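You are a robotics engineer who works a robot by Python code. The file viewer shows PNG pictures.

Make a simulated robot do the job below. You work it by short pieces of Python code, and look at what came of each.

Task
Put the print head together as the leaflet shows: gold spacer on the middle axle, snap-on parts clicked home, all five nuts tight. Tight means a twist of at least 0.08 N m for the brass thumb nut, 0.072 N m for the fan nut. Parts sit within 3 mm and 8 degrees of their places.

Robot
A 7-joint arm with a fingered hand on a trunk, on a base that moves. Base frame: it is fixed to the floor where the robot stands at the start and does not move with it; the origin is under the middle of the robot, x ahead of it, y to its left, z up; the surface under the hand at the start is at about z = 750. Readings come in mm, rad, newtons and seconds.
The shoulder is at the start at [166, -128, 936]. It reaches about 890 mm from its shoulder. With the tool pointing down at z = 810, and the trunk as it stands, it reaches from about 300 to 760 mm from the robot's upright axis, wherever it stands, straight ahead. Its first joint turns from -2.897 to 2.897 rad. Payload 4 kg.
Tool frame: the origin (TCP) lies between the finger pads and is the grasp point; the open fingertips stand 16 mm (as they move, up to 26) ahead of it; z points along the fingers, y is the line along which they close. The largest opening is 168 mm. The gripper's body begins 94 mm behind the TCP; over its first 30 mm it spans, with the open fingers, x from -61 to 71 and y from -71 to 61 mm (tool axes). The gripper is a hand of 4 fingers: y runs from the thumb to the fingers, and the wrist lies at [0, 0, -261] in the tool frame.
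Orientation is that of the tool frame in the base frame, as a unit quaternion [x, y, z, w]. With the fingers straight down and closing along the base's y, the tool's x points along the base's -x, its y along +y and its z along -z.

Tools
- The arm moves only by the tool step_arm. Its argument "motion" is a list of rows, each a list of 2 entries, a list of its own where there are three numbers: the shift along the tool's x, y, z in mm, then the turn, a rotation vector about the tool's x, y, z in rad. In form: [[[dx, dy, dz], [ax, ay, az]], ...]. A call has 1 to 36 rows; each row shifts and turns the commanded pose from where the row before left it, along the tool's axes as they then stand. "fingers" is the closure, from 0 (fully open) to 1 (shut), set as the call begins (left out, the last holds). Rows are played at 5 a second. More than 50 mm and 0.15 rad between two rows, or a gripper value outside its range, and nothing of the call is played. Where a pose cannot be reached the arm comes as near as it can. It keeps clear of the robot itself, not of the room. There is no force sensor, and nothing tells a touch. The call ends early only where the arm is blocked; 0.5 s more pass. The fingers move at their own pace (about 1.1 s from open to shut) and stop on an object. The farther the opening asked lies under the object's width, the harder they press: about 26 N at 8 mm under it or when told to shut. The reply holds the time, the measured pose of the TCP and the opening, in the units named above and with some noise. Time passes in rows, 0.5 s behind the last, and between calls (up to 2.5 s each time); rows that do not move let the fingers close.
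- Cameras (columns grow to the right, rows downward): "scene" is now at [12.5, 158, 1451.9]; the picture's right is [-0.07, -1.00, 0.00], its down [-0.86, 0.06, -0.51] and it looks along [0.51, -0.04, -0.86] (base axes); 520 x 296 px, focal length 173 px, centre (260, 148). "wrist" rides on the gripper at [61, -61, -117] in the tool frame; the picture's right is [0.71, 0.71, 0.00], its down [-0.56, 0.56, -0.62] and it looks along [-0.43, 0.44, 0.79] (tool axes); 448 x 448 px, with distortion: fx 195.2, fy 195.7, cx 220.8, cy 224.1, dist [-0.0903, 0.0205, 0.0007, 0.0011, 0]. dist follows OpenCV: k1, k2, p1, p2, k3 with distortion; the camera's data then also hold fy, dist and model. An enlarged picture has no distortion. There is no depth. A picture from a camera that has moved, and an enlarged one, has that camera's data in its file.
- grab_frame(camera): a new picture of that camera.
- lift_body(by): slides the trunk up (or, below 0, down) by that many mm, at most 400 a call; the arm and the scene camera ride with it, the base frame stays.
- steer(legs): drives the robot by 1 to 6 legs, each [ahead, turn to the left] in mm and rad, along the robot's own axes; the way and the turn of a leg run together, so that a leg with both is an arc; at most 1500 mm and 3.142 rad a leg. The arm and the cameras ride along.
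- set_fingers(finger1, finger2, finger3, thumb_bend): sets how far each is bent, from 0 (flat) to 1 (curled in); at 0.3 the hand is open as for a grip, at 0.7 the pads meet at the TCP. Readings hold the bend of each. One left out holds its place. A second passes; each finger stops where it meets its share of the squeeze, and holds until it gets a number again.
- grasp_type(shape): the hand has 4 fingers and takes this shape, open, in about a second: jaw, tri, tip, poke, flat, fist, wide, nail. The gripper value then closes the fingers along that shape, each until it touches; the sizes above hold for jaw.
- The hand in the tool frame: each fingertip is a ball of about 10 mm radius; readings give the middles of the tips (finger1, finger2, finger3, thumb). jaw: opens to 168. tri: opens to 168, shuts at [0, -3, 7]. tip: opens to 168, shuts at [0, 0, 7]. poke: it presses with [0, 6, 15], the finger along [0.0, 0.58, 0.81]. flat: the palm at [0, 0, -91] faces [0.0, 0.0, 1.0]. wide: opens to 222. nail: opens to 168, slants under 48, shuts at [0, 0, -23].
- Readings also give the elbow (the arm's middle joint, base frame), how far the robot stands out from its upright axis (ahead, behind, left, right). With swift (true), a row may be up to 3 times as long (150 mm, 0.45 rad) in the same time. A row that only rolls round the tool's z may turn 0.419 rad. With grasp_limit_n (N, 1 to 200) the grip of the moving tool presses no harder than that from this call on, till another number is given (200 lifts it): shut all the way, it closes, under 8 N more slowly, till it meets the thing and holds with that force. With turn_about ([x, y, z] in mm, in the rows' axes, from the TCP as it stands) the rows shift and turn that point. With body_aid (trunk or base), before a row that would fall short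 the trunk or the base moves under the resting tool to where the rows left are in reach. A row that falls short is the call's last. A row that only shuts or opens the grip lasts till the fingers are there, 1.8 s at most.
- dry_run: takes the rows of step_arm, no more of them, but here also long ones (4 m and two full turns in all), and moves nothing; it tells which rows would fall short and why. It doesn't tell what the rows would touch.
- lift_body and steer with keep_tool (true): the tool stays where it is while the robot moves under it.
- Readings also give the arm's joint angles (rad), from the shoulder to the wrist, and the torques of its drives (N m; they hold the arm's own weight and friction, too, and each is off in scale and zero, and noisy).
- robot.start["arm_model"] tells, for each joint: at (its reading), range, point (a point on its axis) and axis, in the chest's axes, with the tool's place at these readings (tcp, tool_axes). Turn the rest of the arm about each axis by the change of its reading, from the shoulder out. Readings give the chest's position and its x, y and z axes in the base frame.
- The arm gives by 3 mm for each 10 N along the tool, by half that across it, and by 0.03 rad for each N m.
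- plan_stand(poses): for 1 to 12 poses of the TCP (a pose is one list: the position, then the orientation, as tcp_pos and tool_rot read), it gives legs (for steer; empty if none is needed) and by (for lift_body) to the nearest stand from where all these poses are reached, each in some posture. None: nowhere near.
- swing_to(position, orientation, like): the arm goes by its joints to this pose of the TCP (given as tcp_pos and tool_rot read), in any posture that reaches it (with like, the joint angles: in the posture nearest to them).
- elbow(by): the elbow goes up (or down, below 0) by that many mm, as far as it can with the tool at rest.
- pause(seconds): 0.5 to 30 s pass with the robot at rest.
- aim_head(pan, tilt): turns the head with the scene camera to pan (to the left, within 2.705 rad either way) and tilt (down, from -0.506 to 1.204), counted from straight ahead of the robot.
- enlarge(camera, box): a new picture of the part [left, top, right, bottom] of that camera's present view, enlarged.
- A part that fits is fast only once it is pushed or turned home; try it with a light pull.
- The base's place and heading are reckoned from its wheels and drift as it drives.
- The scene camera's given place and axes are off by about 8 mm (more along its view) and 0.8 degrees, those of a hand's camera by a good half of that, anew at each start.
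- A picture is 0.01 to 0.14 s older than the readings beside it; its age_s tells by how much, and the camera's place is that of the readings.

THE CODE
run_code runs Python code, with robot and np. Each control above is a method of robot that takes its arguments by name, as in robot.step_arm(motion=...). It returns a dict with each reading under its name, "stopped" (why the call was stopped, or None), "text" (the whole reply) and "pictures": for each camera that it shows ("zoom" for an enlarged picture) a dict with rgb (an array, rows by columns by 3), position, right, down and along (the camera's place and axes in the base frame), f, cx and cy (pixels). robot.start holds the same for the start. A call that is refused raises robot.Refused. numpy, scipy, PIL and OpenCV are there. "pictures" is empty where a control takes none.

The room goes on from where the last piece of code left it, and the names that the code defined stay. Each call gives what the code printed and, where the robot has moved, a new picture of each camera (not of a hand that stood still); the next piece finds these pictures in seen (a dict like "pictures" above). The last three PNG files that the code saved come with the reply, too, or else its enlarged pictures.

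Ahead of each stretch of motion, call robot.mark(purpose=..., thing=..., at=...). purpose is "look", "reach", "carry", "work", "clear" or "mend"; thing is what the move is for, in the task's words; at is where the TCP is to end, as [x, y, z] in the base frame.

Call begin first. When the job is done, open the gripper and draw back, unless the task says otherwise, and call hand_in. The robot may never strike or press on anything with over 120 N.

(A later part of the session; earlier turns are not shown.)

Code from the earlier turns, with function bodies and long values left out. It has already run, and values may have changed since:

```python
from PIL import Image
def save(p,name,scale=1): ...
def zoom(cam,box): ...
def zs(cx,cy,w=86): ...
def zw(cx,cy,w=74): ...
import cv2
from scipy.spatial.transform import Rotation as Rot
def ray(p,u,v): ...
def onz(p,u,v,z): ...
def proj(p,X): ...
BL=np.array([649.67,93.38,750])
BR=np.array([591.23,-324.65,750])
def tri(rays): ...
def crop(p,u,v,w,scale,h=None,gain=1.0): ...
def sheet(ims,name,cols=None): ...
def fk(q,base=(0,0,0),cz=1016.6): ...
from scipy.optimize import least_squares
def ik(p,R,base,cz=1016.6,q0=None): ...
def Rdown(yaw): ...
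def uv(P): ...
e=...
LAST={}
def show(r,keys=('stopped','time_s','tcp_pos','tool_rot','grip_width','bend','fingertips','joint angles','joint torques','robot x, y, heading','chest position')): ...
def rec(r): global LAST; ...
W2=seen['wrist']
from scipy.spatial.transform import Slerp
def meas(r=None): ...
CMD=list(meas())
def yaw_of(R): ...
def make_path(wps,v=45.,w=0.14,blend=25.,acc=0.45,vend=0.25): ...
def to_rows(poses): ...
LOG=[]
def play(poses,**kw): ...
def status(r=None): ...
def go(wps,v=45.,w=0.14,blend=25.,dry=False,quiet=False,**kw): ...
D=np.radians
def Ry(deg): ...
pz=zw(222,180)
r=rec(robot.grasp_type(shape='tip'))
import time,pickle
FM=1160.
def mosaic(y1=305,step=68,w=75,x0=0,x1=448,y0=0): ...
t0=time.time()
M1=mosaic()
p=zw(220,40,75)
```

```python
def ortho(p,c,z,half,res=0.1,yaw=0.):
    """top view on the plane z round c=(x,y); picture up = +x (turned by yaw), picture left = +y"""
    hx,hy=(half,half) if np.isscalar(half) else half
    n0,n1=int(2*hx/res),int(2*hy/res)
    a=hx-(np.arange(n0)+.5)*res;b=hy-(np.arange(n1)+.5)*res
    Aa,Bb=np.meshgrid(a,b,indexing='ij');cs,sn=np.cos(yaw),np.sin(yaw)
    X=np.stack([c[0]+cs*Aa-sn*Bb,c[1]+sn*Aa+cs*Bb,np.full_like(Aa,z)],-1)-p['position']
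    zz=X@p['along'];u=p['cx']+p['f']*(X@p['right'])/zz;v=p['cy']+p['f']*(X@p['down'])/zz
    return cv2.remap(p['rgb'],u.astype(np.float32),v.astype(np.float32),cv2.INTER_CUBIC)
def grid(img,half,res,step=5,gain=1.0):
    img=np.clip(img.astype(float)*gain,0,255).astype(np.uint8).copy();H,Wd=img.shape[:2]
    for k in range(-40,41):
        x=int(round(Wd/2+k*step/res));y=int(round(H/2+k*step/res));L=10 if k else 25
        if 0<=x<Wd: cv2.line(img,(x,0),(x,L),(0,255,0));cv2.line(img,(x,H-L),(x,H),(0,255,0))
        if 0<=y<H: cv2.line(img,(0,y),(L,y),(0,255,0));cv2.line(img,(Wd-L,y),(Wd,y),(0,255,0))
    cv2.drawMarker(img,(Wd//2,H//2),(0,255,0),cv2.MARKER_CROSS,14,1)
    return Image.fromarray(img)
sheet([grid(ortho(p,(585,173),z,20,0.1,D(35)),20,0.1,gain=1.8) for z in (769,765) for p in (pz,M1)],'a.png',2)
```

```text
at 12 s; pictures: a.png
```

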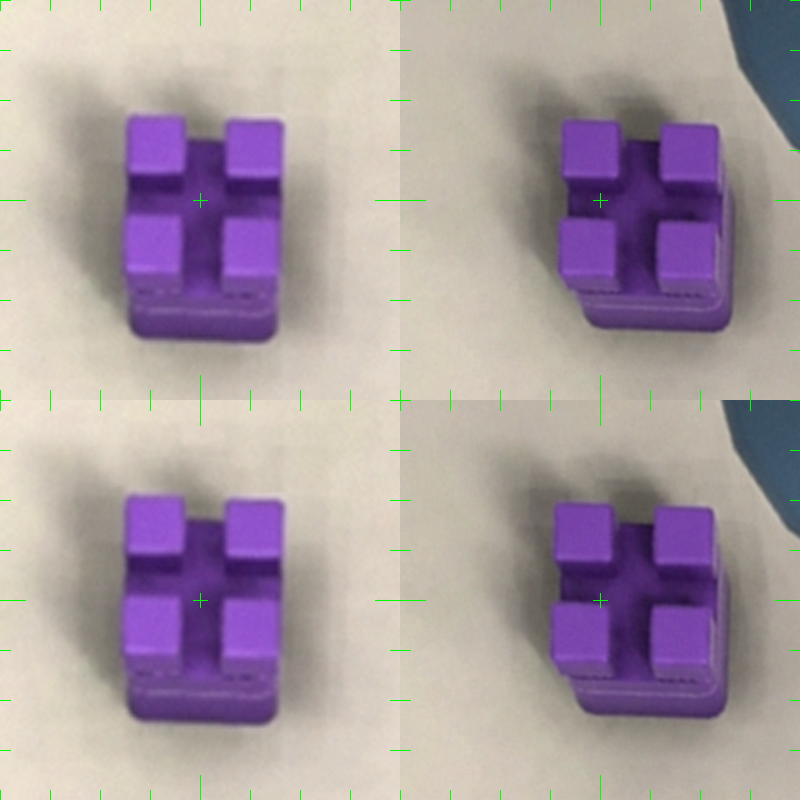

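```python
go([((586,171,810),Ry(33.3))],fingers=0.81); show(LAST,('bend','fingertips'))
```

```text
t 13.2 tcp [589.  171.2 808.9] err [ 3.   0.2 -1.1] roterr [-0.003 -0.003 -0.005] yaw 33.0 w 30.7
   q [0.764, -1.168, 0.147, 2.316, 0.003, 0.677, -1.904] tau [0.24, -0.94, -8.94, -3.86, 0.08, -0.14, -0.01] chest z 1015.4
bend [0.05, 0.64, 0.05, 0.63]
fingertips [[124.2, 0.3, -12.7], [0.0, 22.3, 5.4], [-123.4, -0.2, -12.9], [-0.2, -24.4, 7.5]]
at 13 s; pictures: scene, wrist
```

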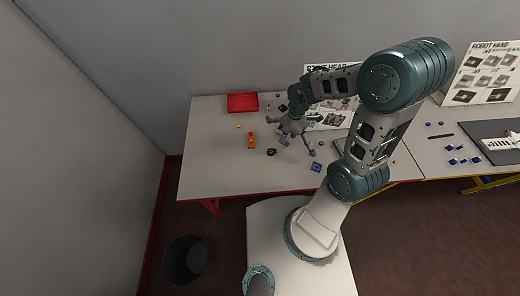

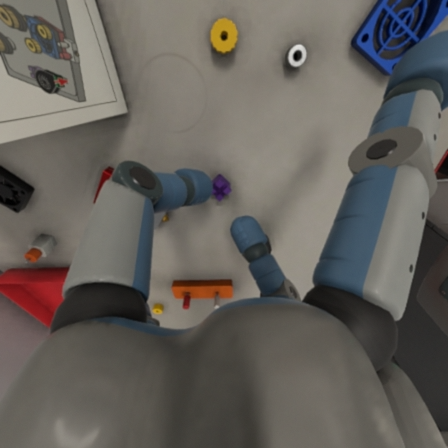

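```python
M2=mosaic(); save(M2,'a.png',0.5); print(M2['position'],seen['wrist']['position'])
save(zs(285,130),'b.png',2.5)
```

```text
[570.9  86.7 924. ] [570.9  86.7 924. ]
at 13 s; pictures: a.png, b.png
```

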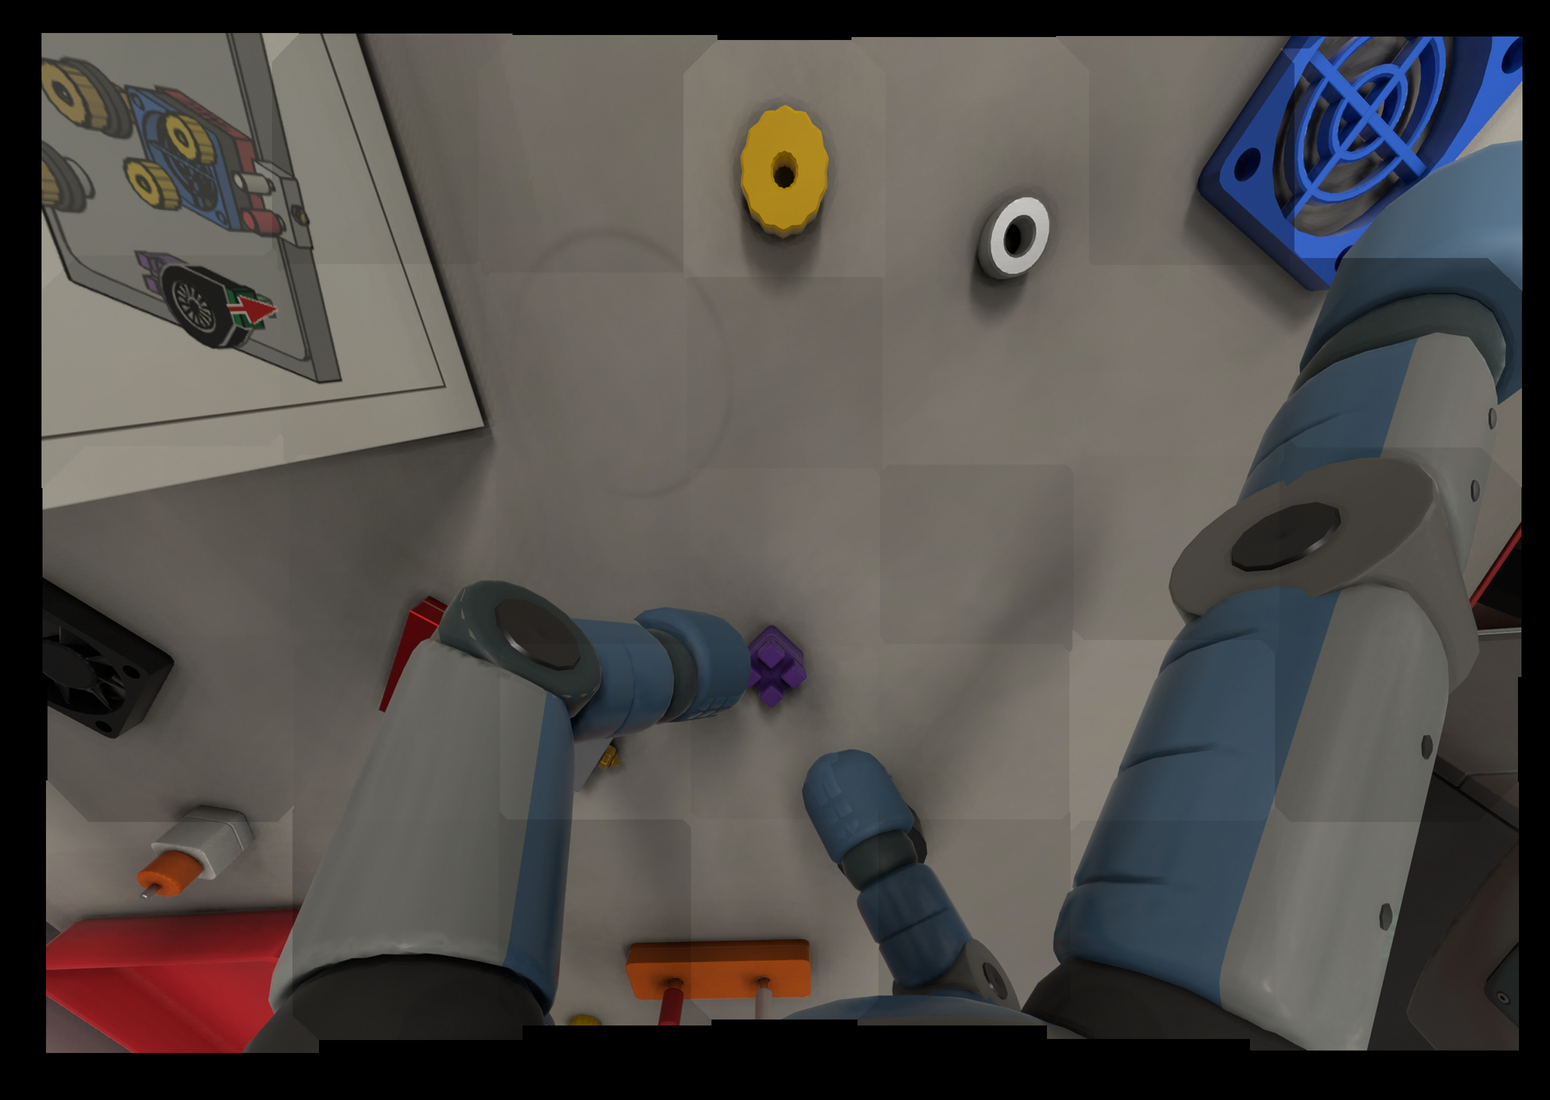

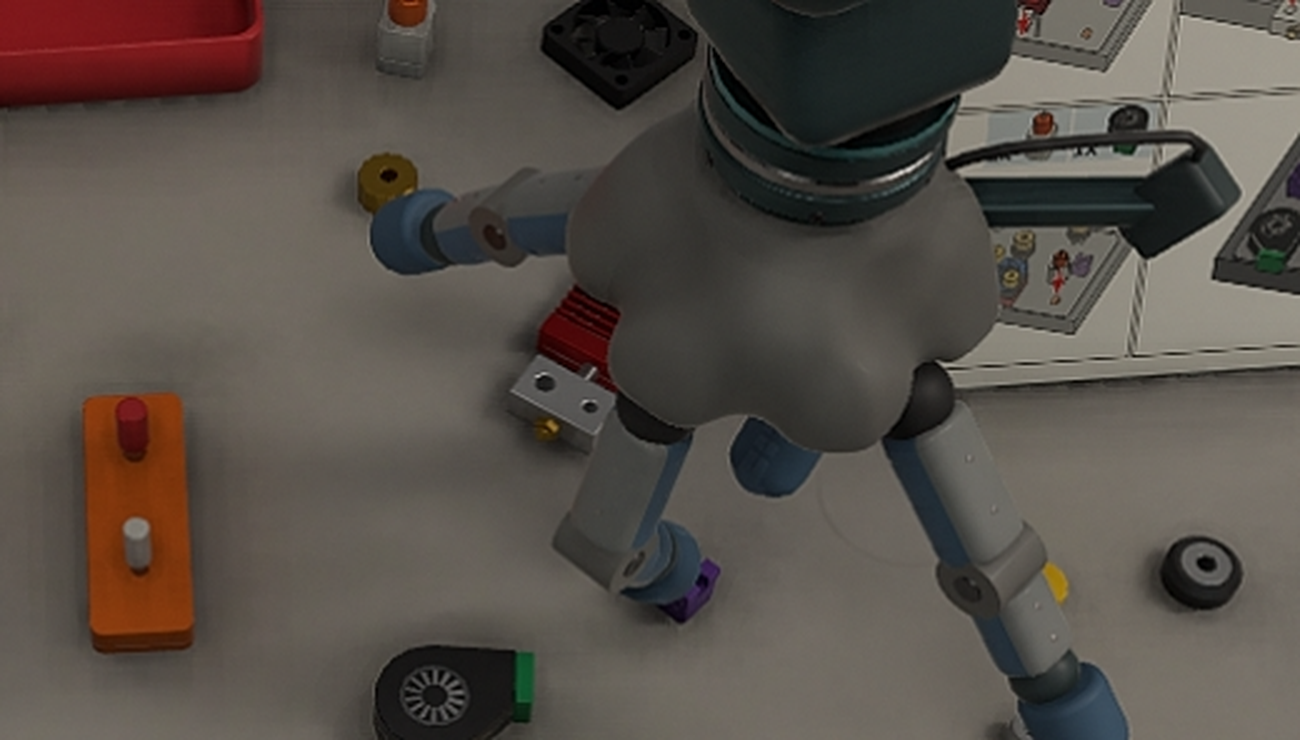

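```python
def camR(p): return np.array([p['right'],p['down'],p['along']]).T
# nominal mount from several samples
for r,p in [(robot.start,robot.start['pictures']['wrist']),(LAST,LAST['pictures'].get('wrist',M2))]:
    t,R=meas(r); print(R.T@(p['position']-t),'\n',R.T@camR(p))
print(LAST['pictures'].keys())
def ball_outline(c,rad,o):
    d=c-o;L=np.linalg.norm(d);d/=L;a=np.cross(d,[0,0,1.]);a/=np.linalg.norm(a);b=np.cross(d,a)
    rr=rad*np.sqrt(1-(rad/L)**2);cc=c-d*rad**2/L
    return [cc+rr*(np.cos(t)*a+np.sin(t)*b) for t in np.linspace(0,2*np.pi,60)]
def draw(img,p,pts,col=(0,255,0),closed=False):
    q=np.array([proj(p,X) for X in pts]); cv2.polylines(img,[np.round(q*16).astype(np.int32)],closed,col,1,cv2.LINE_AA,4)
img=np.clip(M2['rgb']*1.5,0,255).astype(np.uint8);t,R=meas()
for f in LAST['fingertips']: draw(img,M2,ball_outline(t+R@np.array(f),10,M2['position']))
Image.fromarray(img[1100:1800,1150:1950]).resize((1200,1050)).save('a.png')
Image.fromarray(img[100:900,2400:3100]).save('b.png')
```

```text
[  62.132  -61.132 -116.054] 
 [[ 0.707 -0.557 -0.436]
 [ 0.708  0.557  0.435]
 [ 0.001 -0.616  0.788]]
[  61.104  -61.524 -114.878] 
 [[ 0.708 -0.557 -0.433]
 [ 0.706  0.557  0.437]
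 [-0.002 -0.616  0.788]]
dict_keys([])
at 13 s; pictures: a.png, b.png
```

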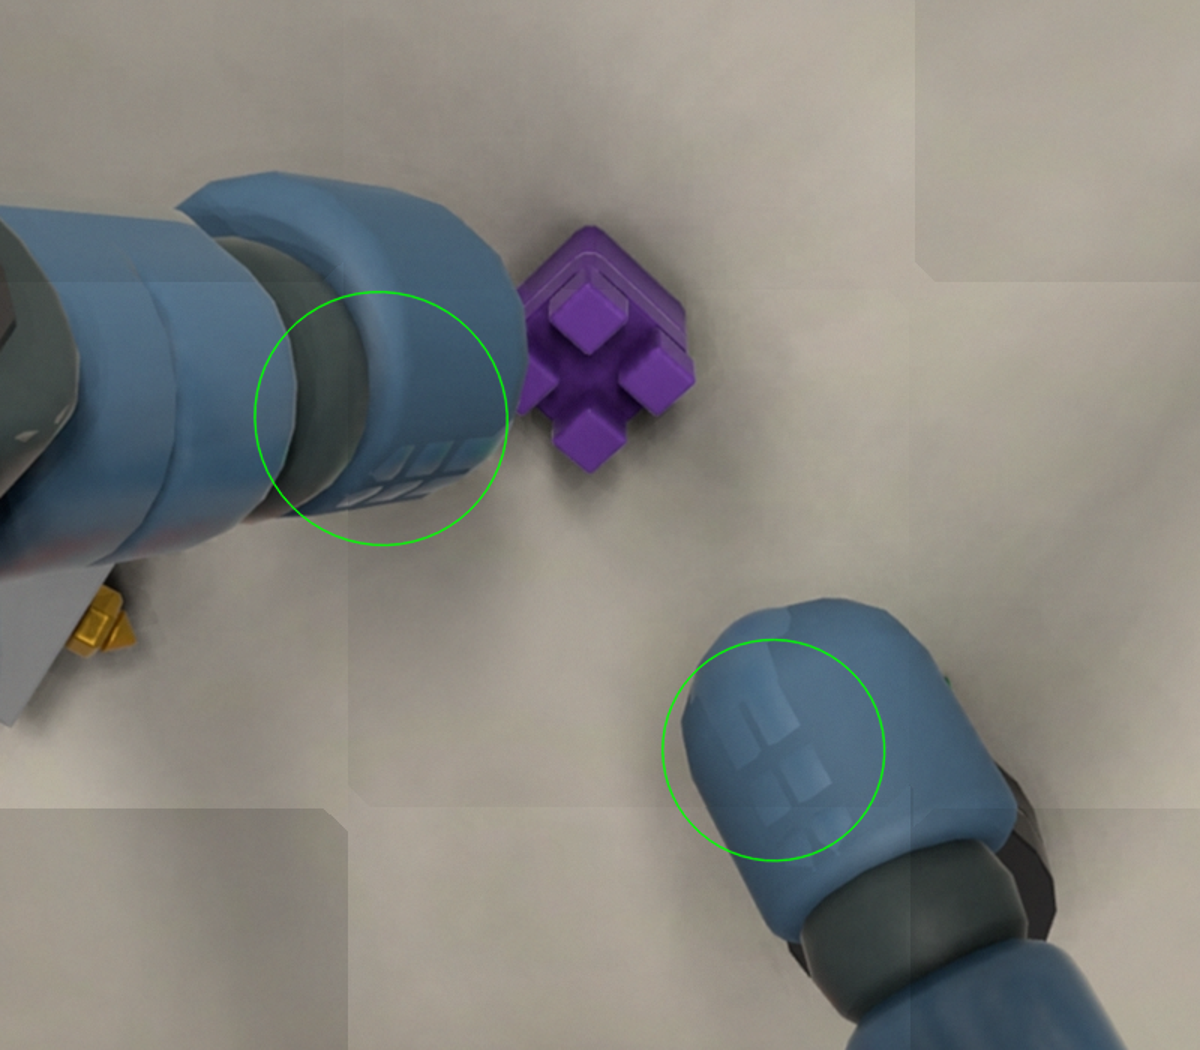

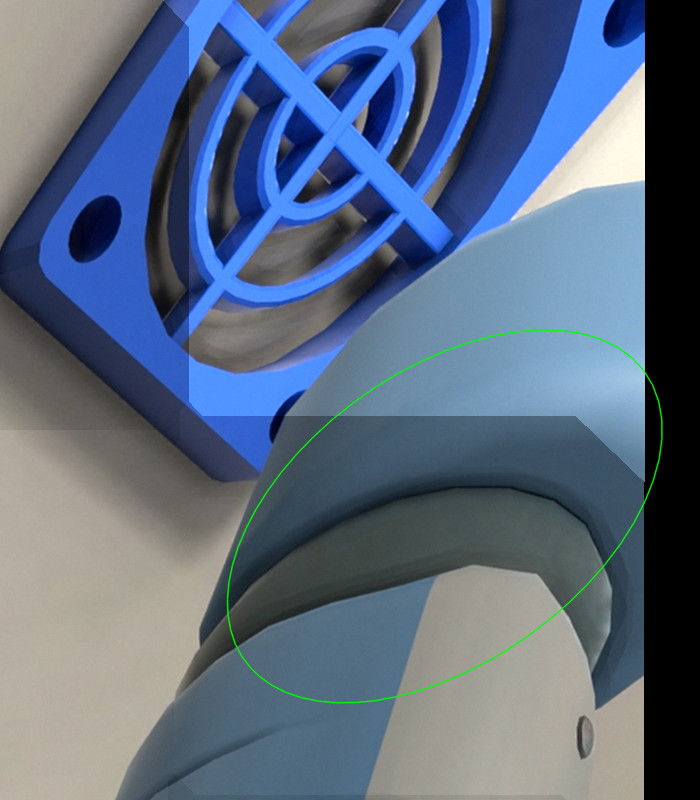

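```python
CAL=np.zeros(6)  # rotvec (cam frame), shift (cam frame)
def fix(p,cal=None):
    cal=CAL if cal is None else cal
    g=p.get('given') or {k:np.array(p[k],float) for k in('position','right','down','along')}
    Rg=Rot.from_matrix(camR(g)).as_matrix(); R=Rg@Rot.from_rotvec(cal[:3]).as_matrix()
    q=dict(p);q['given']=g;q['position']=g['position']+Rg@cal[3:];q['right'],q['down'],q['along']=R.T
    return q
def projN(p,X):
    d=np.asarray(X,float)-p['position'];z=d@p['along'];x=(d@p['right'])/z;y=(d@p['down'])/z
    if p.get('dist') is not None:
        k1,k2,p1,p2,k3=p['dist']; r2=x*x+y*y; f=1+k1*r2+k2*r2*r2
        x,y=x*f+2*p1*x*y+p2*(r2+2*x*x), y*f+p1*(r2+2*y*y)+2*p2*x*y
    return np.stack([p['cx']+p['f']*x,p['cy']+p.get('fy',p['f'])*y],-1),z
def rect(p,O,e0,e1,n0,n1,res):
    a,b=np.meshgrid(np.arange(n0)*res,np.arange(n1)*res,indexing='ij')
    X=O+a[...,None]*e0+b[...,None]*e1
    q,z=projN(p,X);q[z<10]=-100
    return cv2.remap(p['rgb'],q[...,0].astype(np.float32),q[...,1].astype(np.float32),cv2.INTER_LINEAR)
LE=e.copy() if np.ndim(e) else (BR-BL)/np.linalg.norm(BR-BL)
LUP=np.array([814.6,70.3,1005.2])-BL;LUP/=np.linalg.norm(LUP)
LO=BL+LUP*305
def leaf(p,res=0.3): return rect(fix(p),LO,-LUP,LE,int(310/res),int(425/res),res)
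sheet([Image.fromarray(leaf(p,0.5)) for p in (W2,M1,M2,robot.start['pictures']['wrist'])],'a.png',2)
```

```text
at 13 s; pictures: a.png
```

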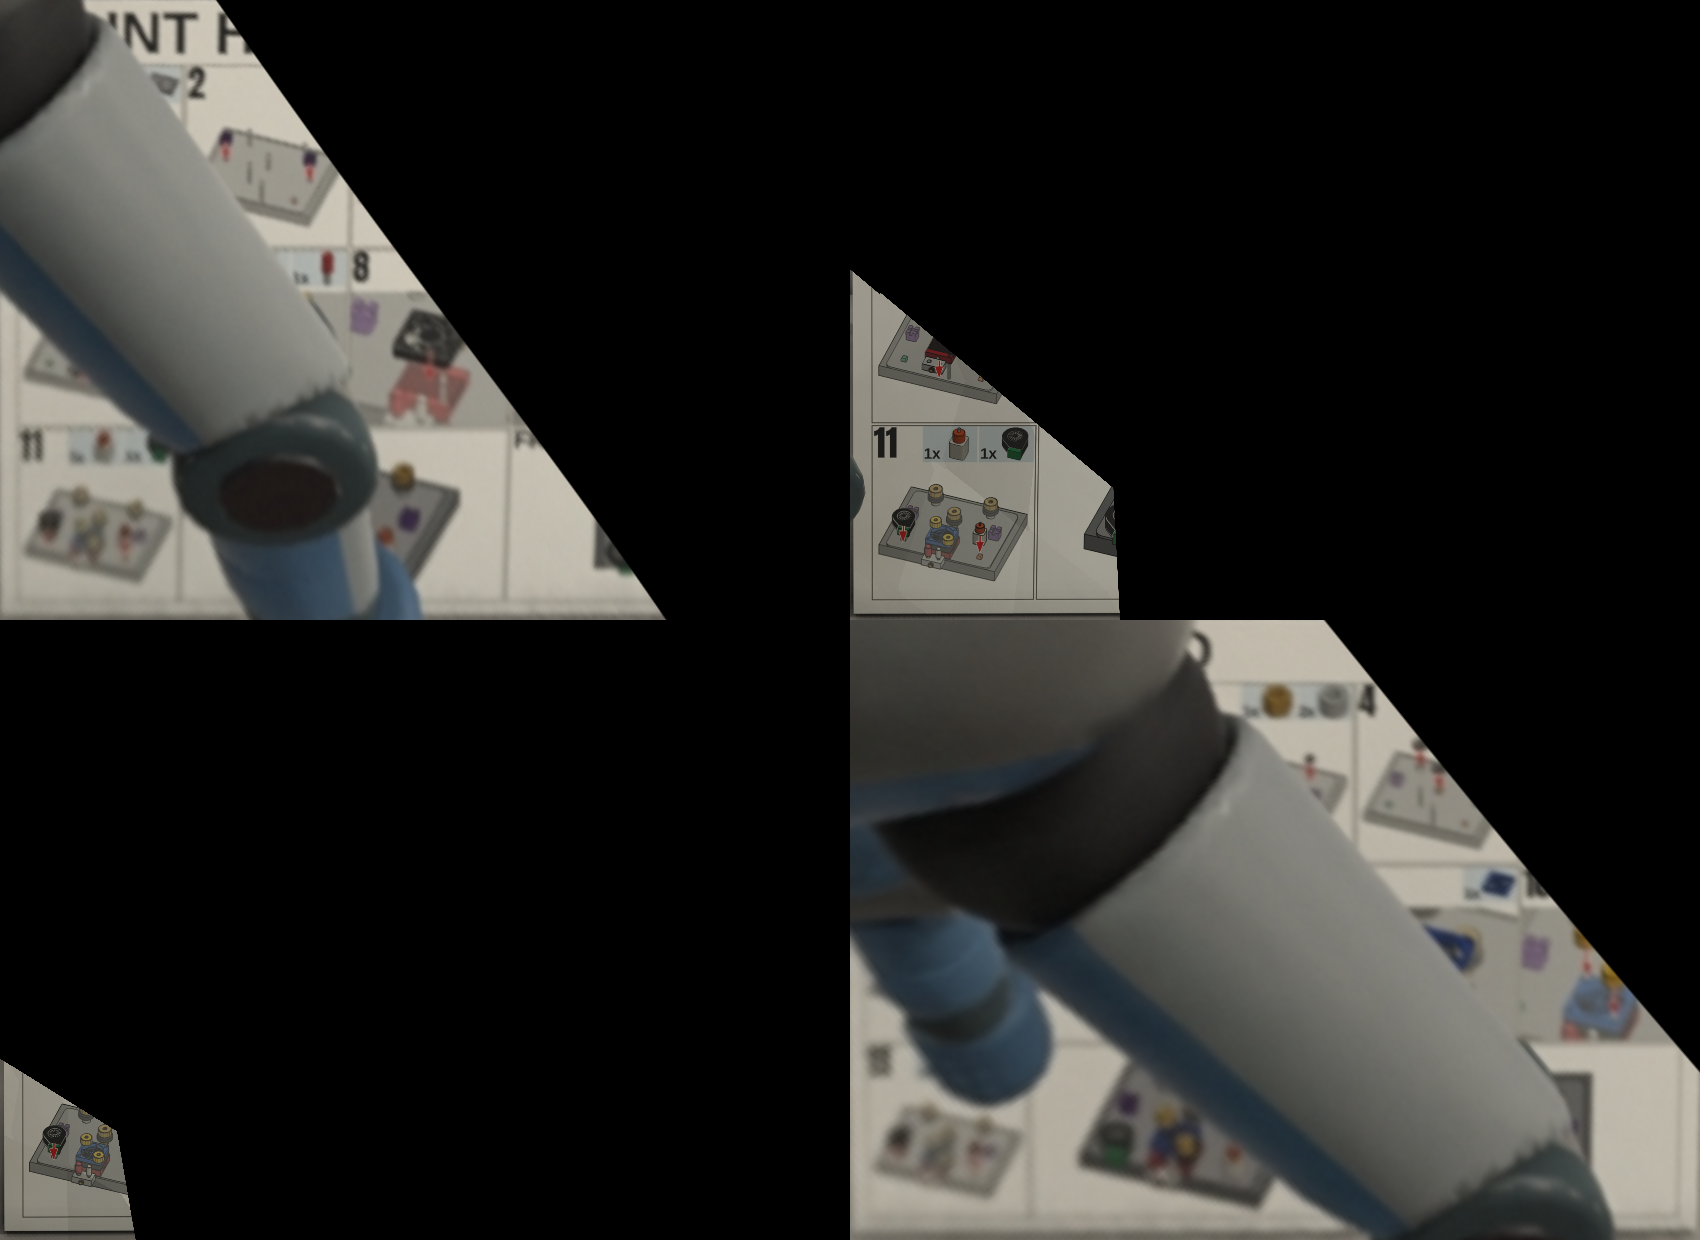

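```python
from scipy.ndimage import map_coordinates,gaussian_filter
def circ(p,c,z,r0,search=5.,res=0.06,sign=1,arc=None,rtol=0.35,chan=None):
    """circle on plane z; sign=+1: brighter outside. returns centre, radius, rms, picture"""
    half=r0+search+1.5
    im=ortho(p,c,z,half,res); f=im.astype(np.float32)
    g=f.mean(2) if chan is None else f@np.array(chan,np.float32)
    g=gaussian_filter(np.log(np.maximum(g,0)+15),1.5);n=g.shape[0]
    gy,gx=np.gradient(g);mag=np.hypot(gx,gy)+1e-9;s=np.minimum(mag,np.percentile(mag,97))/mag;gx=gx*s;gy=gy*s
    th=np.linspace(0,2*np.pi,120,endpoint=False)
    if arc is not None: th=np.linspace(arc[0],arc[1],90)
    # world angle th -> image: row=-cos, col=-sin
    dr,dc=-np.cos(th),-np.sin(th)
    k=int((r0+0.5)/res)+2;Kx=np.zeros((2*k+1,2*k+1),np.float32);Ky=Kx.copy()
    for rr in (r0-0.15,r0,r0+0.15):
        ii=np.round(k+dr*rr/res).astype(int);jj=np.round(k+dc*rr/res).astype(int);np.add.at(Kx,(ii,jj),dc);np.add.at(Ky,(ii,jj),dr)
    sc=sign*(cv2.filter2D(gx.astype(np.float32),-1,Kx)+cv2.filter2D(gy.astype(np.float32),-1,Ky))
    yy,xx=np.mgrid[:n,:n];sc[np.hypot(yy-n/2,xx-n/2)>search/res]=-1e9
    ci,cj=np.unravel_index(sc.argmax(),sc.shape);ci=float(ci);cj=float(cj);r=r0/res
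    for it in range(3):
        t=np.arange(-rtol/res,rtol/res+.01,0.25)
        I=ci+dr[:,None]*(r+t);J=cj+dc[:,None]*(r+t)
        d=sign*np.gradient(map_coordinates(g,[I,J],order=1),axis=1);m=d.argmax(1);wt=d.max(1).clip(0);wt=np.minimum(wt/np.median(wt+1e-9),1)
        ei=I[np.arange(len(th)),m];ej=J[np.arange(len(th)),m]
        s=least_squares(lambda x:np.r_[wt*(np.hypot(ei-x[0],ej-x[1])-x[2]),(3 if arc is not None else 0.3)*(x[2]-r0/res)],[ci,cj,r],loss='soft_l1',f_scale=0.7)
        ci,cj,r=s.x
    rms=np.median(abs(s.fun))*res*1.5
    vis=np.clip(im*1.5,0,255).astype(np.uint8);cv2.circle(vis,(int(cj*16),int(ci*16)),int(r*16),(0,255,0),1,cv2.LINE_AA,4)
    return np.array([c[0]+half-(ci+.5)*res,c[1]+half-(cj+.5)*res,z]),r*res,rms,Image.fromarray(vis)
VIEWS={'W2':W2,'M1':M1,'M2':M2,'pz':pz}
OBS={}
def addobs(name,view,X,sig=0.1):
    p=fix(VIEWS[view]); px,z=projN(p,X); OBS.setdefault(name,{})[view]=(px,sig*p['f']/z)
ims=[]
for name,view,px,z,r0 in [('ynut2','M1',(671,314),762,2.2),('ynut2','M2',(785,170),762,2.2),('spacer1','M1',(818,307),759,2.9),('spacer1','M2',(1019,235),759,2.9),('gh1','M1',(942,227),756,2.2),('gh1','M2',(1247,164),756,2.2),('wheel1','M1',(589,96),761,2.8)]:
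    p=fix(VIEWS[view]);c=onz(p,px[0]*2,px[1]*2,z);X,r,rms,im=circ(p,c,z,r0,search=2);print(name,view,X,r,rms);ims.append(im);addobs(name,view,X)
sheet(ims,'a.png',4)
def leafmatch(ref,view,res=0.15,n=25,hw=24,srch=45,sig=0.15,minq=0.85,blur=0):
    a=cv2.cvtColor(leaf(VIEWS[ref],res),cv2.COLOR_RGB2GRAY);b=cv2.cvtColor(leaf(VIEWS[view],res),cv2.COLOR_RGB2GRAY)
    m=cv2.erode(((a>0)&(b>0)).astype(np.uint8),np.ones((2*hw+5,)*2,np.uint8))
    if blur: a=cv2.GaussianBlur(a,(0,0),blur)
    key='L_'+ref
    if key not in LEAFPTS:
        mm=cv2.erode((a>0).astype(np.uint8),np.ones((2*hw+5,)*2,np.uint8))
        pts=cv2.goodFeaturesToTrack(a,200,0.05,int(9/res),mask=mm,blockSize=15)[:,0].astype(int)
        LEAFPTS[key]=[]
        for k,(j,i) in enumerate(pts):
            nm=f'{key}_{k}';addobs(nm,ref,LO-LUP*i*res+LE*j*res,sig);LEAFPTS[key].append(nm)
    cnt=0;offs=[]
    for nm in LEAFPTS[key]:
        o,d=ray(fix(VIEWS[ref]),*OBS[nm][ref][0]);nrm=np.cross(LUP,LE);X=o+d*((LO-o)@nrm)/(d@nrm)
        fi,fj=-(X-LO)@LUP/res,(X-LO)@LE/res;i,j=int(round(fi)),int(round(fj))
        if min(i,j)<hw+srch or i+hw+srch>=a.shape[0] or j+hw+srch>=a.shape[1] or not m[i,j]: continue
        R_=cv2.matchTemplate(b[i-hw-srch:i+hw+srch+1,j-hw-srch:j+hw+srch+1],a[i-hw:i+hw+1,j-hw:j+hw+1],cv2.TM_CCOEFF_NORMED)
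        u,v=np.unravel_index(R_.argmax(),R_.shape)
        if R_.max()<minq or min(u,v)<1 or max(u,v)>=2*srch: continue
        du=0.5*(R_[u-1,v]-R_[u+1,v])/(R_[u-1,v]-2*R_[u,v]+R_[u+1,v]);dv=0.5*(R_[u,v-1]-R_[u,v+1])/(R_[u,v-1]-2*R_[u,v]+R_[u,v+1])
        offs.append((nm,fi+u+du-srch,fj+v+dv-srch,u+du-srch,v+dv-srch))
    if not offs: return 0
    med=np.median([o[3:] for o in offs],0)
    for nm,i,j,du,dv in offs:
        if np.hypot(du-med[0],dv-med[1])*res<2.5: addobs(nm,view,LO-LUP*i*res+LE*j*res,sig);cnt+=1
    print(ref,view,cnt,'median shift',med*res);return cnt
LEAFPTS={}
leafmatch('M1','M2');leafmatch('M1','W2',sig=0.6,blur=8,hw=60,minq=0.8)
for name,px in dict(ynut2=(183.3,138.5),spacer1=(206.7,121.7),wheel1=(158,117)).items():
    print(name,proj(W2,tri([ray(VIEWS[v],*OBS[name][v][0]) for v in OBS[name]])[0]) if len(OBS[name])>1 else '')
sheet([crop(W2,*c,24,12) for c in [(183,138),(207,122),(158,117),(228,85)]],'b.png')
```

```text
ynut2 M1 [562.12  63.8  762.  ] 2.1837101281821223 0.03763894914944117
ynut2 M2 [564.515  63.797 762.   ] 2.278609649095211 0.07980088450823786
spacer1 M1 [515.405  82.781 759.   ] 2.9534371301598887 0.16077934405537825
spacer1 M2 [517.879  82.943 759.   ] 3.134731436190613 0.09006329242848318
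gh1 M1 [470.374  81.575 756.   ] 2.3151431785227645 0.016780071712879093
gh1 M2 [472.738  81.387 756.   ] 2.344283315518094 0.01525233801448664
wheel1 M1 [557.777  10.866 761.   ] 2.896724042253523 0.13429356197609998
M1 M2 8 median shift [-1.335  0.321]
M1 W2 20 median shift [ 1.416 -2.495]
ynut2 [181.036 137.169]
spacer1 [204.776 120.785]
wheel1
at 13 s; pictures: a.png, b.png
```

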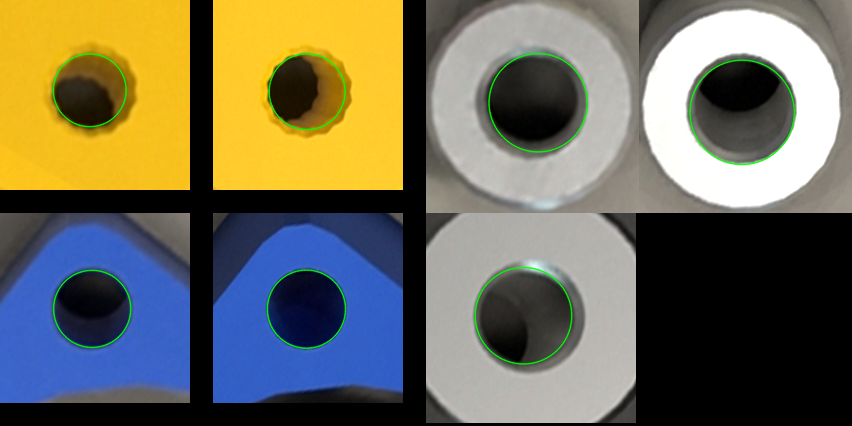

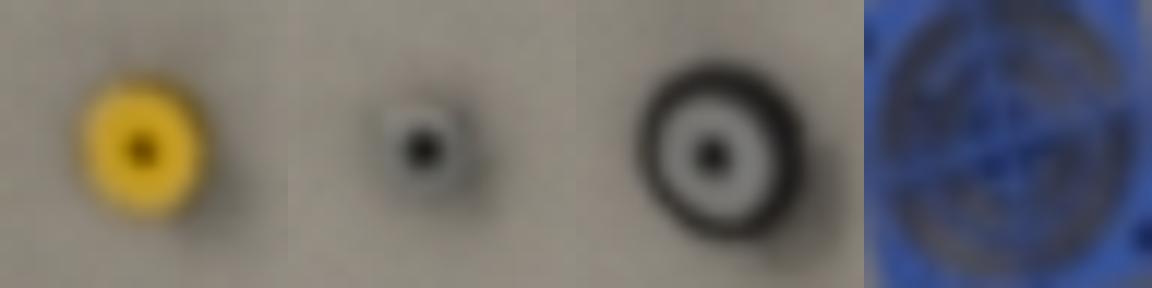

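```python
def nudge(name,view,dx,dy,z):
    p=fix(VIEWS[view]);X=onz(p,*OBS[name][view][0],z);addobs(name,view,X+[dx,dy,0])
nudge('ynut2','M1',0,-0.15,762);nudge('ynut2','M2',0.05,-0.15,762);nudge('spacer1','M1',-0.1,0.35,759);nudge('spacer1','M2',0.1,0,759);nudge('wheel1','M1',0,-0.3,761)
for name,(c,u,v) in dict(ynut2=((183,138),142,150),spacer1=((207,122),424-288,149),wheel1=((158,117),712-576,156)).items():
    OBS[name]['W2']=(np.array([c[0]-12+(u+.5)/12-.5,c[1]-12+(v+.5)/12-.5]),0.25)
# clip: centre of the four post tops
cs,sn=np.cos(D(35)),np.sin(D(35))
def from_ortho(c,z,half,res,yaw,col,row):
    a=half-(row+.5)*res;b=half-(col+.5)*res
    return np.array([c[0]+np.cos(yaw)*a-np.sin(yaw)*b,c[1]+np.sin(yaw)*a+np.cos(yaw)*b,z])
addobs('clip1','pz',from_ortho((585,173),769,20,.1,D(35),203.5,195.5))
addobs('clip1','M1',from_ortho((585,173),769,20,.1,D(35),240,201))
OBS['clip1']['M2']=(np.array([1150+590/1.5,1100+380/1.5]),1.0)
def BA(prior=(0.008,4.),posenoise=(0.1,0.0003),views=None,extra=None,verbose=True):
    global CAL
    names=[n for n in OBS if len([v for v in OBS[n] if views is None or v in views])>1]
    vs=[v for v in VIEWS if any(v in OBS[n] for n in names) and (views is None or v in views)]
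    X0=np.array([tri([ray(fix(VIEWS[v]),*OBS[n][v][0]) for v in OBS[n] if v in vs])[0] for n in names])
    ob={v:([k for k,n in enumerate(names) if v in OBS[n]]) for v in vs}
    px={v:np.array([OBS[names[k]][v][0] for k in ob[v]]) for v in vs};sg={v:np.array([OBS[names[k]][v][1] for k in ob[v]]) for v in vs}
    nv=len(vs)
    def f(x):
        cal=x[:6];X=x[6+6*nv:].reshape(-1,3);out=[cal[:3]/prior[0],cal[3:]/prior[1]]
        for i,v in enumerate(vs):
            d=x[6+6*i:12+6*i];out+=[d[:3]/posenoise[1],d[3:]/posenoise[0]]
            out.append(((projN(fix(VIEWS[v],cal+d),X[ob[v]])[0]-px[v])/sg[v][:,None]).ravel())
        if extra: out.append(np.atleast_1d(extra(cal,dict(zip(names,X)))))
        return np.concatenate(out)
    x0=np.r_[CAL,np.zeros(6*nv),X0.ravel()]
    s=least_squares(f,x0,loss='soft_l1',f_scale=2.,x_scale=np.r_[np.tile([1e-3]*3+[.3]*3,nv+1),np.full(X0.size,.3)],max_nfev=40)
    CAL=s.x[:6].copy();cov=np.linalg.pinv(s.jac.T@s.jac)
    if verbose:
        print('CAL',np.degrees(CAL[:3]),CAL[3:],'sd',np.degrees(np.sqrt(np.diag(cov))[:3]),np.sqrt(np.diag(cov))[3:6],'rms',np.sqrt(np.mean(s.fun**2)),len(names))
        for i,v in enumerate(vs): d=s.x[6+6*i:12+6*i];print('  ',v,len(ob[v]),d[:3]*1000,d[3:])
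    return dict(zip(names,s.x[6+6*nv:].reshape(-1,3)))
PTS=BA()
for n in PTS:
    if not n.startswith('L_'): print(n,PTS[n])
def fingerview(p,r=None,name='a.png'):
    r=r or LAST;p=fix(p);img=np.clip(p['rgb']*1.5,0,255).astype(np.uint8);t,R=meas(r)
    for f in r['fingertips']: draw(img,p,ball_outline(t+R@np.array(f),10,p['position']))
    Image.fromarray(img[1100:1800,1150:1950]).resize((1200,1050)).save(name)
fingerview(M2)
```

```text
CAL [-0.461 -0.348 -0.391] [-2.65  -0.712 -0.222] sd [0.209 0.34  0.341] [1.93  2.892 3.412] rms 0.2980996598395956 27
   W2 23 [-0.105  0.061  0.018] [ 0.022  0.03  -0.001]
   M1 27 [-0.125 -0.036  0.057] [-0.004  0.037  0.032]
   M2 12 [ 0.05   0.054 -0.065] [ 0.005 -0.022 -0.023]
   pz 1 [ 0.173 -0.088 -0.019] [-0.024 -0.045 -0.009]
ynut2 [568.466  62.314 753.643]
spacer1 [520.151  82.436 751.722]
gh1 [474.491  80.797 750.343]
wheel1 [563.927   7.774 753.314]
clip1 [594.341 172.279 760.537]
at 13 s; pictures: a.png
```

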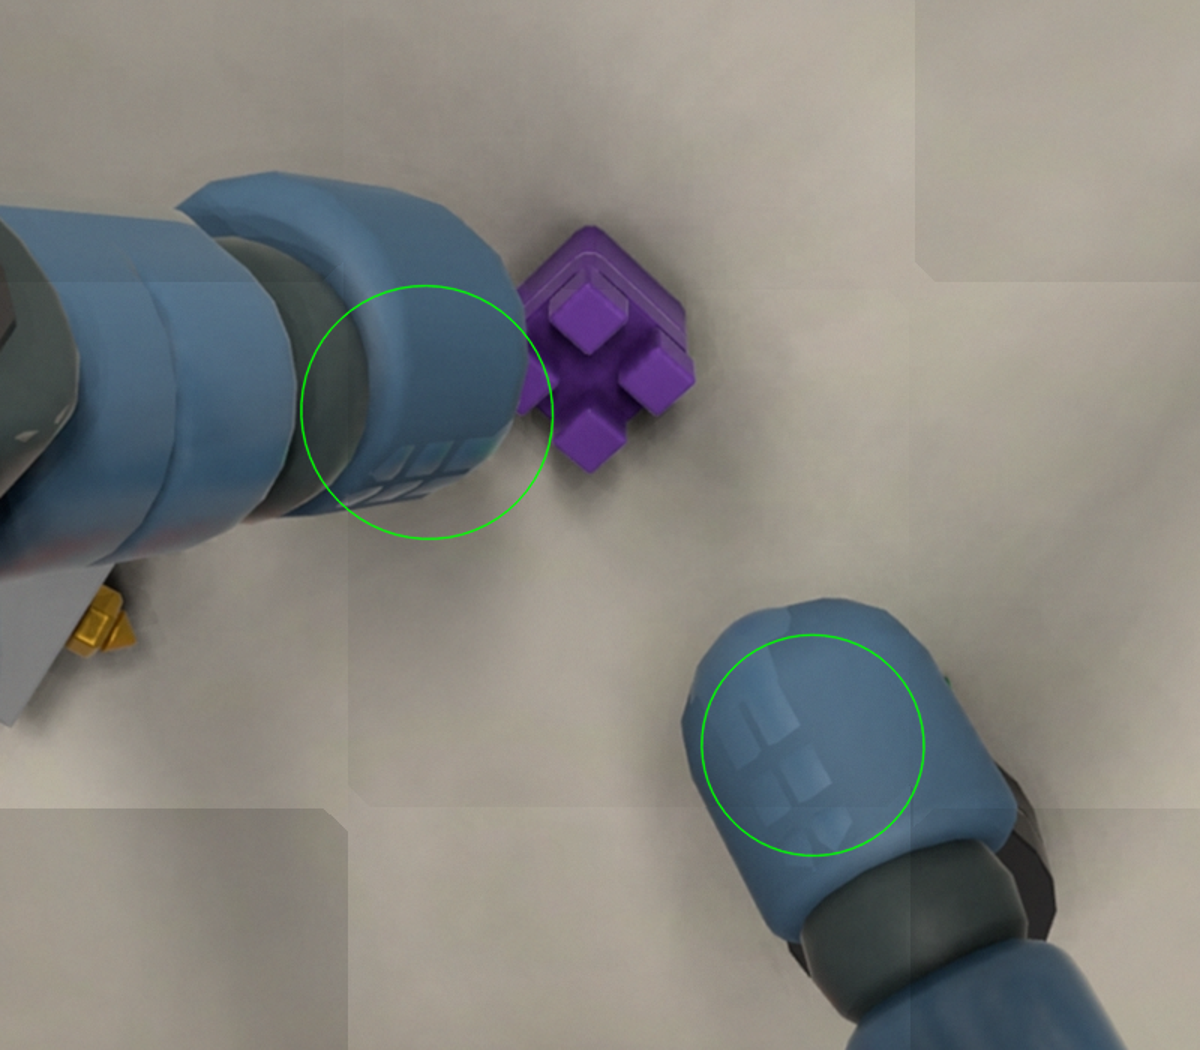

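```python
tM2,RM2=meas();FT2=np.array(LAST['fingertips'])
def extra(cal,X):
    p=fix(M2,cal)
    a=projN(p,tM2+RM2@FT2[1])[0]-[1150+820/1.5,1100+710/1.5];b=projN(p,tM2+RM2@FT2[3])[0]-[1150+420/1.5,1100+360/1.5]
    return np.r_[a/8,b/8]
PTS=BA(extra=extra)
for n in PTS:
    if not n.startswith('L_'): print(n,PTS[n])
fingerview(M2)
c=PTS['clip1']
sheet([grid(ortho(fix(p),c,c[2],15,0.06,D(33.3)),15,0.06,gain=1.8) for p in (pz,M1,M2)],'b.png')
```

```text
CAL [-0.349 -0.007 -0.574] [-3.45   2.977 -1.158] sd [0.123 0.264 0.33 ] [1.089 0.876 2.463] rms 0.3405819326660005 27
   W2 23 [-0.124  0.08   0.01 ] [ 0.027  0.036 -0.   ]
   M1 27 [-0.168 -0.065  0.051] [-0.015  0.05   0.044]
   M2 12 [ 0.061  0.054 -0.058] [ 0.006 -0.031 -0.035]
   pz 1 [ 0.241 -0.068 -0.016] [-0.019 -0.063 -0.012]
ynut2 [569.358  64.197 757.052]
spacer1 [521.01   83.979 755.253]
gh1 [475.424  82.06  753.969]
wheel1 [565.15    9.758 756.887]
clip1 [594.507 174.042 763.914]
at 13 s; pictures: a.png, b.png
```

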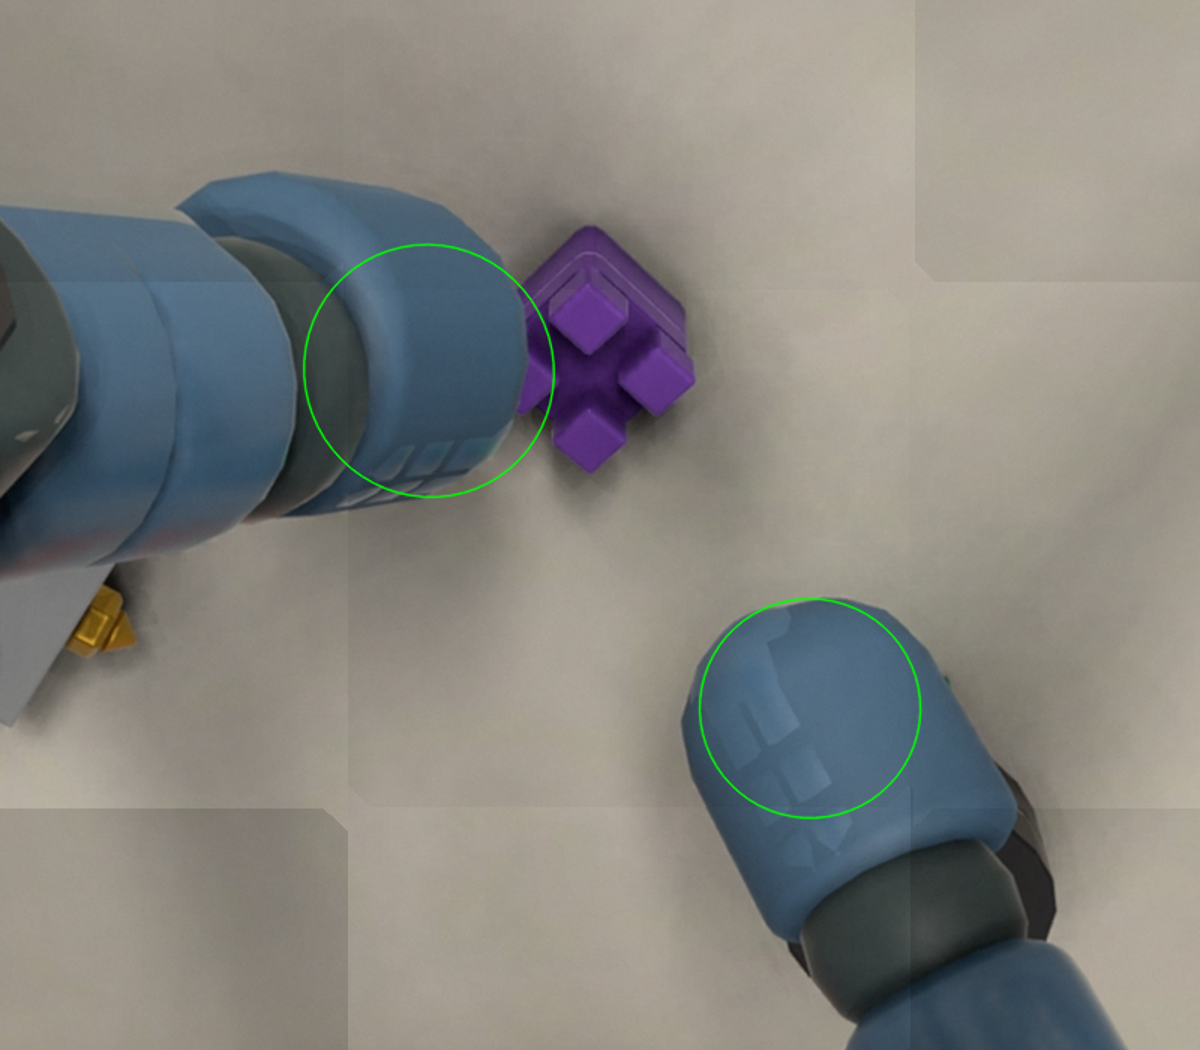

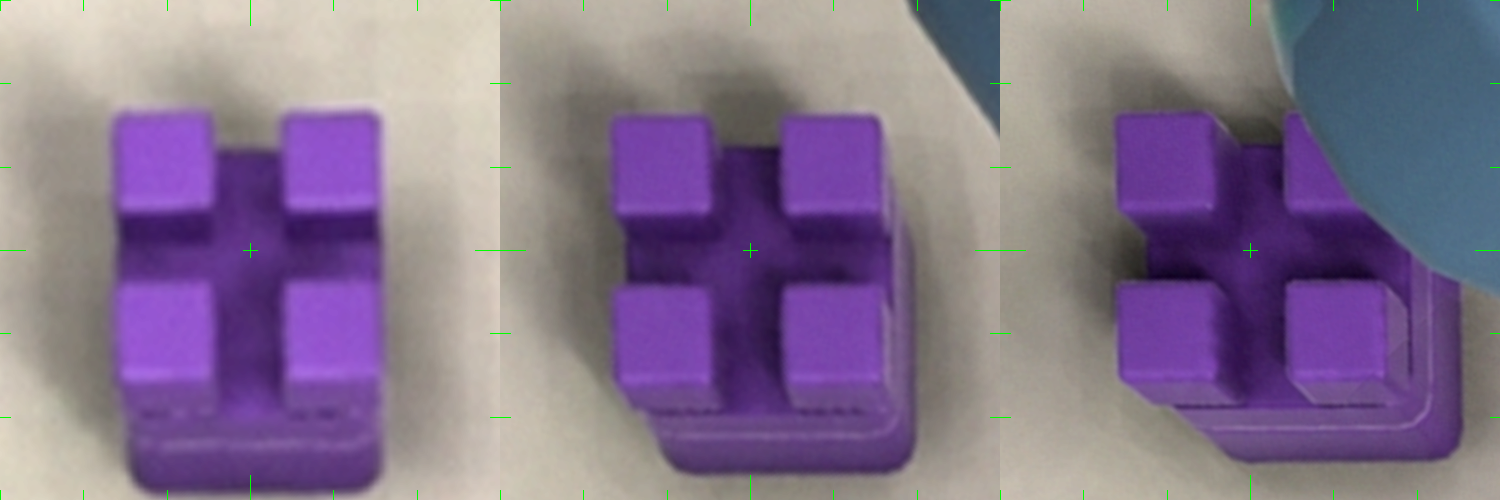

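```python
MOUNT_P=np.array([61.1,-61.5,-114.9])
a_=np.array([-0.4346,0.4357,0.7882]);a_/=np.linalg.norm(a_);r_=np.array([0.7075,0.7067,0.]);r_-=a_*(a_@r_);r_/=np.linalg.norm(r_)
MOUNT_R=np.array([r_,np.cross(a_,r_),a_]).T
SAMP=[]
def toolpose(p):
    g=p.get('given') or p
    R=Rot.from_matrix(camR(g)).as_matrix()@MOUNT_R.T
    return np.array(g['position'])-R@MOUNT_P,R
def here():
    p=robot.grab_frame(camera='wrist')['pictures']['wrist']
    return toolpose(p)
def sync():
    CMD[0],CMD[1]=here()
def status(r=None):
    r=r or LAST; p,R=meas(r);pc,Rc=here();SAMP.append((p,R,pc,Rc))
    print('t',r['time_s'],'tcp(cam)',pc.round(2),'err',(pc-CMD[0]).round(2),'read-cam',(p-pc).round(1),'roterr mrad',(1000*Rot.from_matrix(Rc@CMD[1].T).as_rotvec()).round(1),'yaw %.1f'%np.degrees(yaw_of(Rc)),'w',r['grip_width'])
    print('   q',r['joint angles'],'tau',r['joint torques'],'cz',r['chest position'][2],'tips',r['fingertips'][1],r['fingertips'][3])
print(toolpose(M2)[0],toolpose(M1)[0],toolpose(W2)[0])
sync()
go([((594.5,174,790),Ry(33.3)),((594.5,174,768),Ry(33.3))],v=20,blend=8)
```

```text
[588.733 171.256 808.893] [566.177 159.36  901.702] [ 517.013  120.261 1012.111]
t 14.5 tcp(cam) [592.18 173.67 769.62] err [-2.32 -0.33  1.62] read-cam [ 2.1  1.  -1.1] roterr mrad [ 5.7 -2.1  4.3] yaw 33.5 w 31.5
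   q [0.752, -1.148, 0.283, 2.325, -0.007, 0.531, -1.913] tau [0.44, -0.23, -9.43, -3.76, 0.02, -0.16, -0.06] cz 1015.4 tips [0.0, 25.1, 7.5] [-0.6, -25.7, 7.0]
at 15 s; pictures: scene, wrist
```

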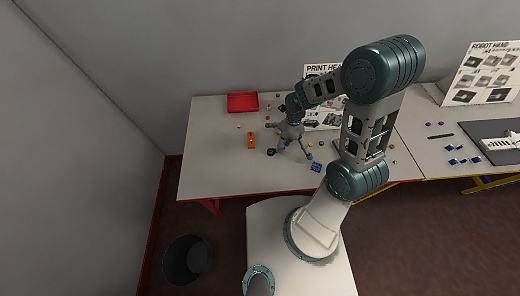

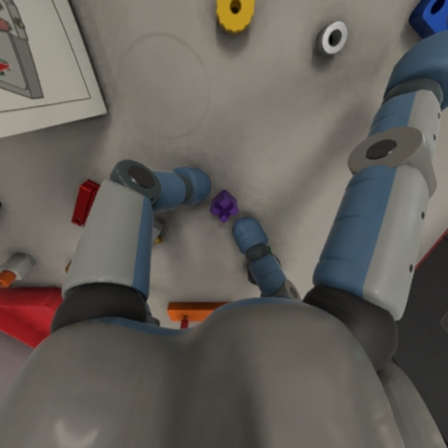

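```python
def near(w=110,u=222,v=215): return fix(zw(u,v,w))
def mini(): return fix(mosaic(x0=150,x1=293,y0=140,y1=283))
M3=mini();VIEWS['M3']=M3
print(here()[0])
t,R=here()
img=np.clip(M3['rgb']*1.6,0,255).astype(np.uint8)
for f in LAST['fingertips']: draw(img,M3,ball_outline(t+R@np.array(f),10,M3['position']))
def box(c,hx,hy,z0,z1,yaw):
    cs,sn=np.cos(yaw),np.sin(yaw)
    k=[(c[0]+cs*a-sn*b,c[1]+sn*a+cs*b) for a,b in [(hx,hy),(hx,-hy),(-hx,-hy),(-hx,hy),(hx,hy)]]
    return [[(x,y,z) for x,y in k] for z in (z0,z1)]+[[(x,y,z0),(x,y,z1)] for x,y in k[:4]]
for l in box(c,8,8,c[2]-15,c[2],D(33.3)): draw(img,M3,l,(255,255,0))
Image.fromarray(img[1100:1800,1150:1950]).resize((1200,1050)).save('a.png')
```

```text
[592.175 173.67  769.619]
at 15 s; pictures: a.png
```

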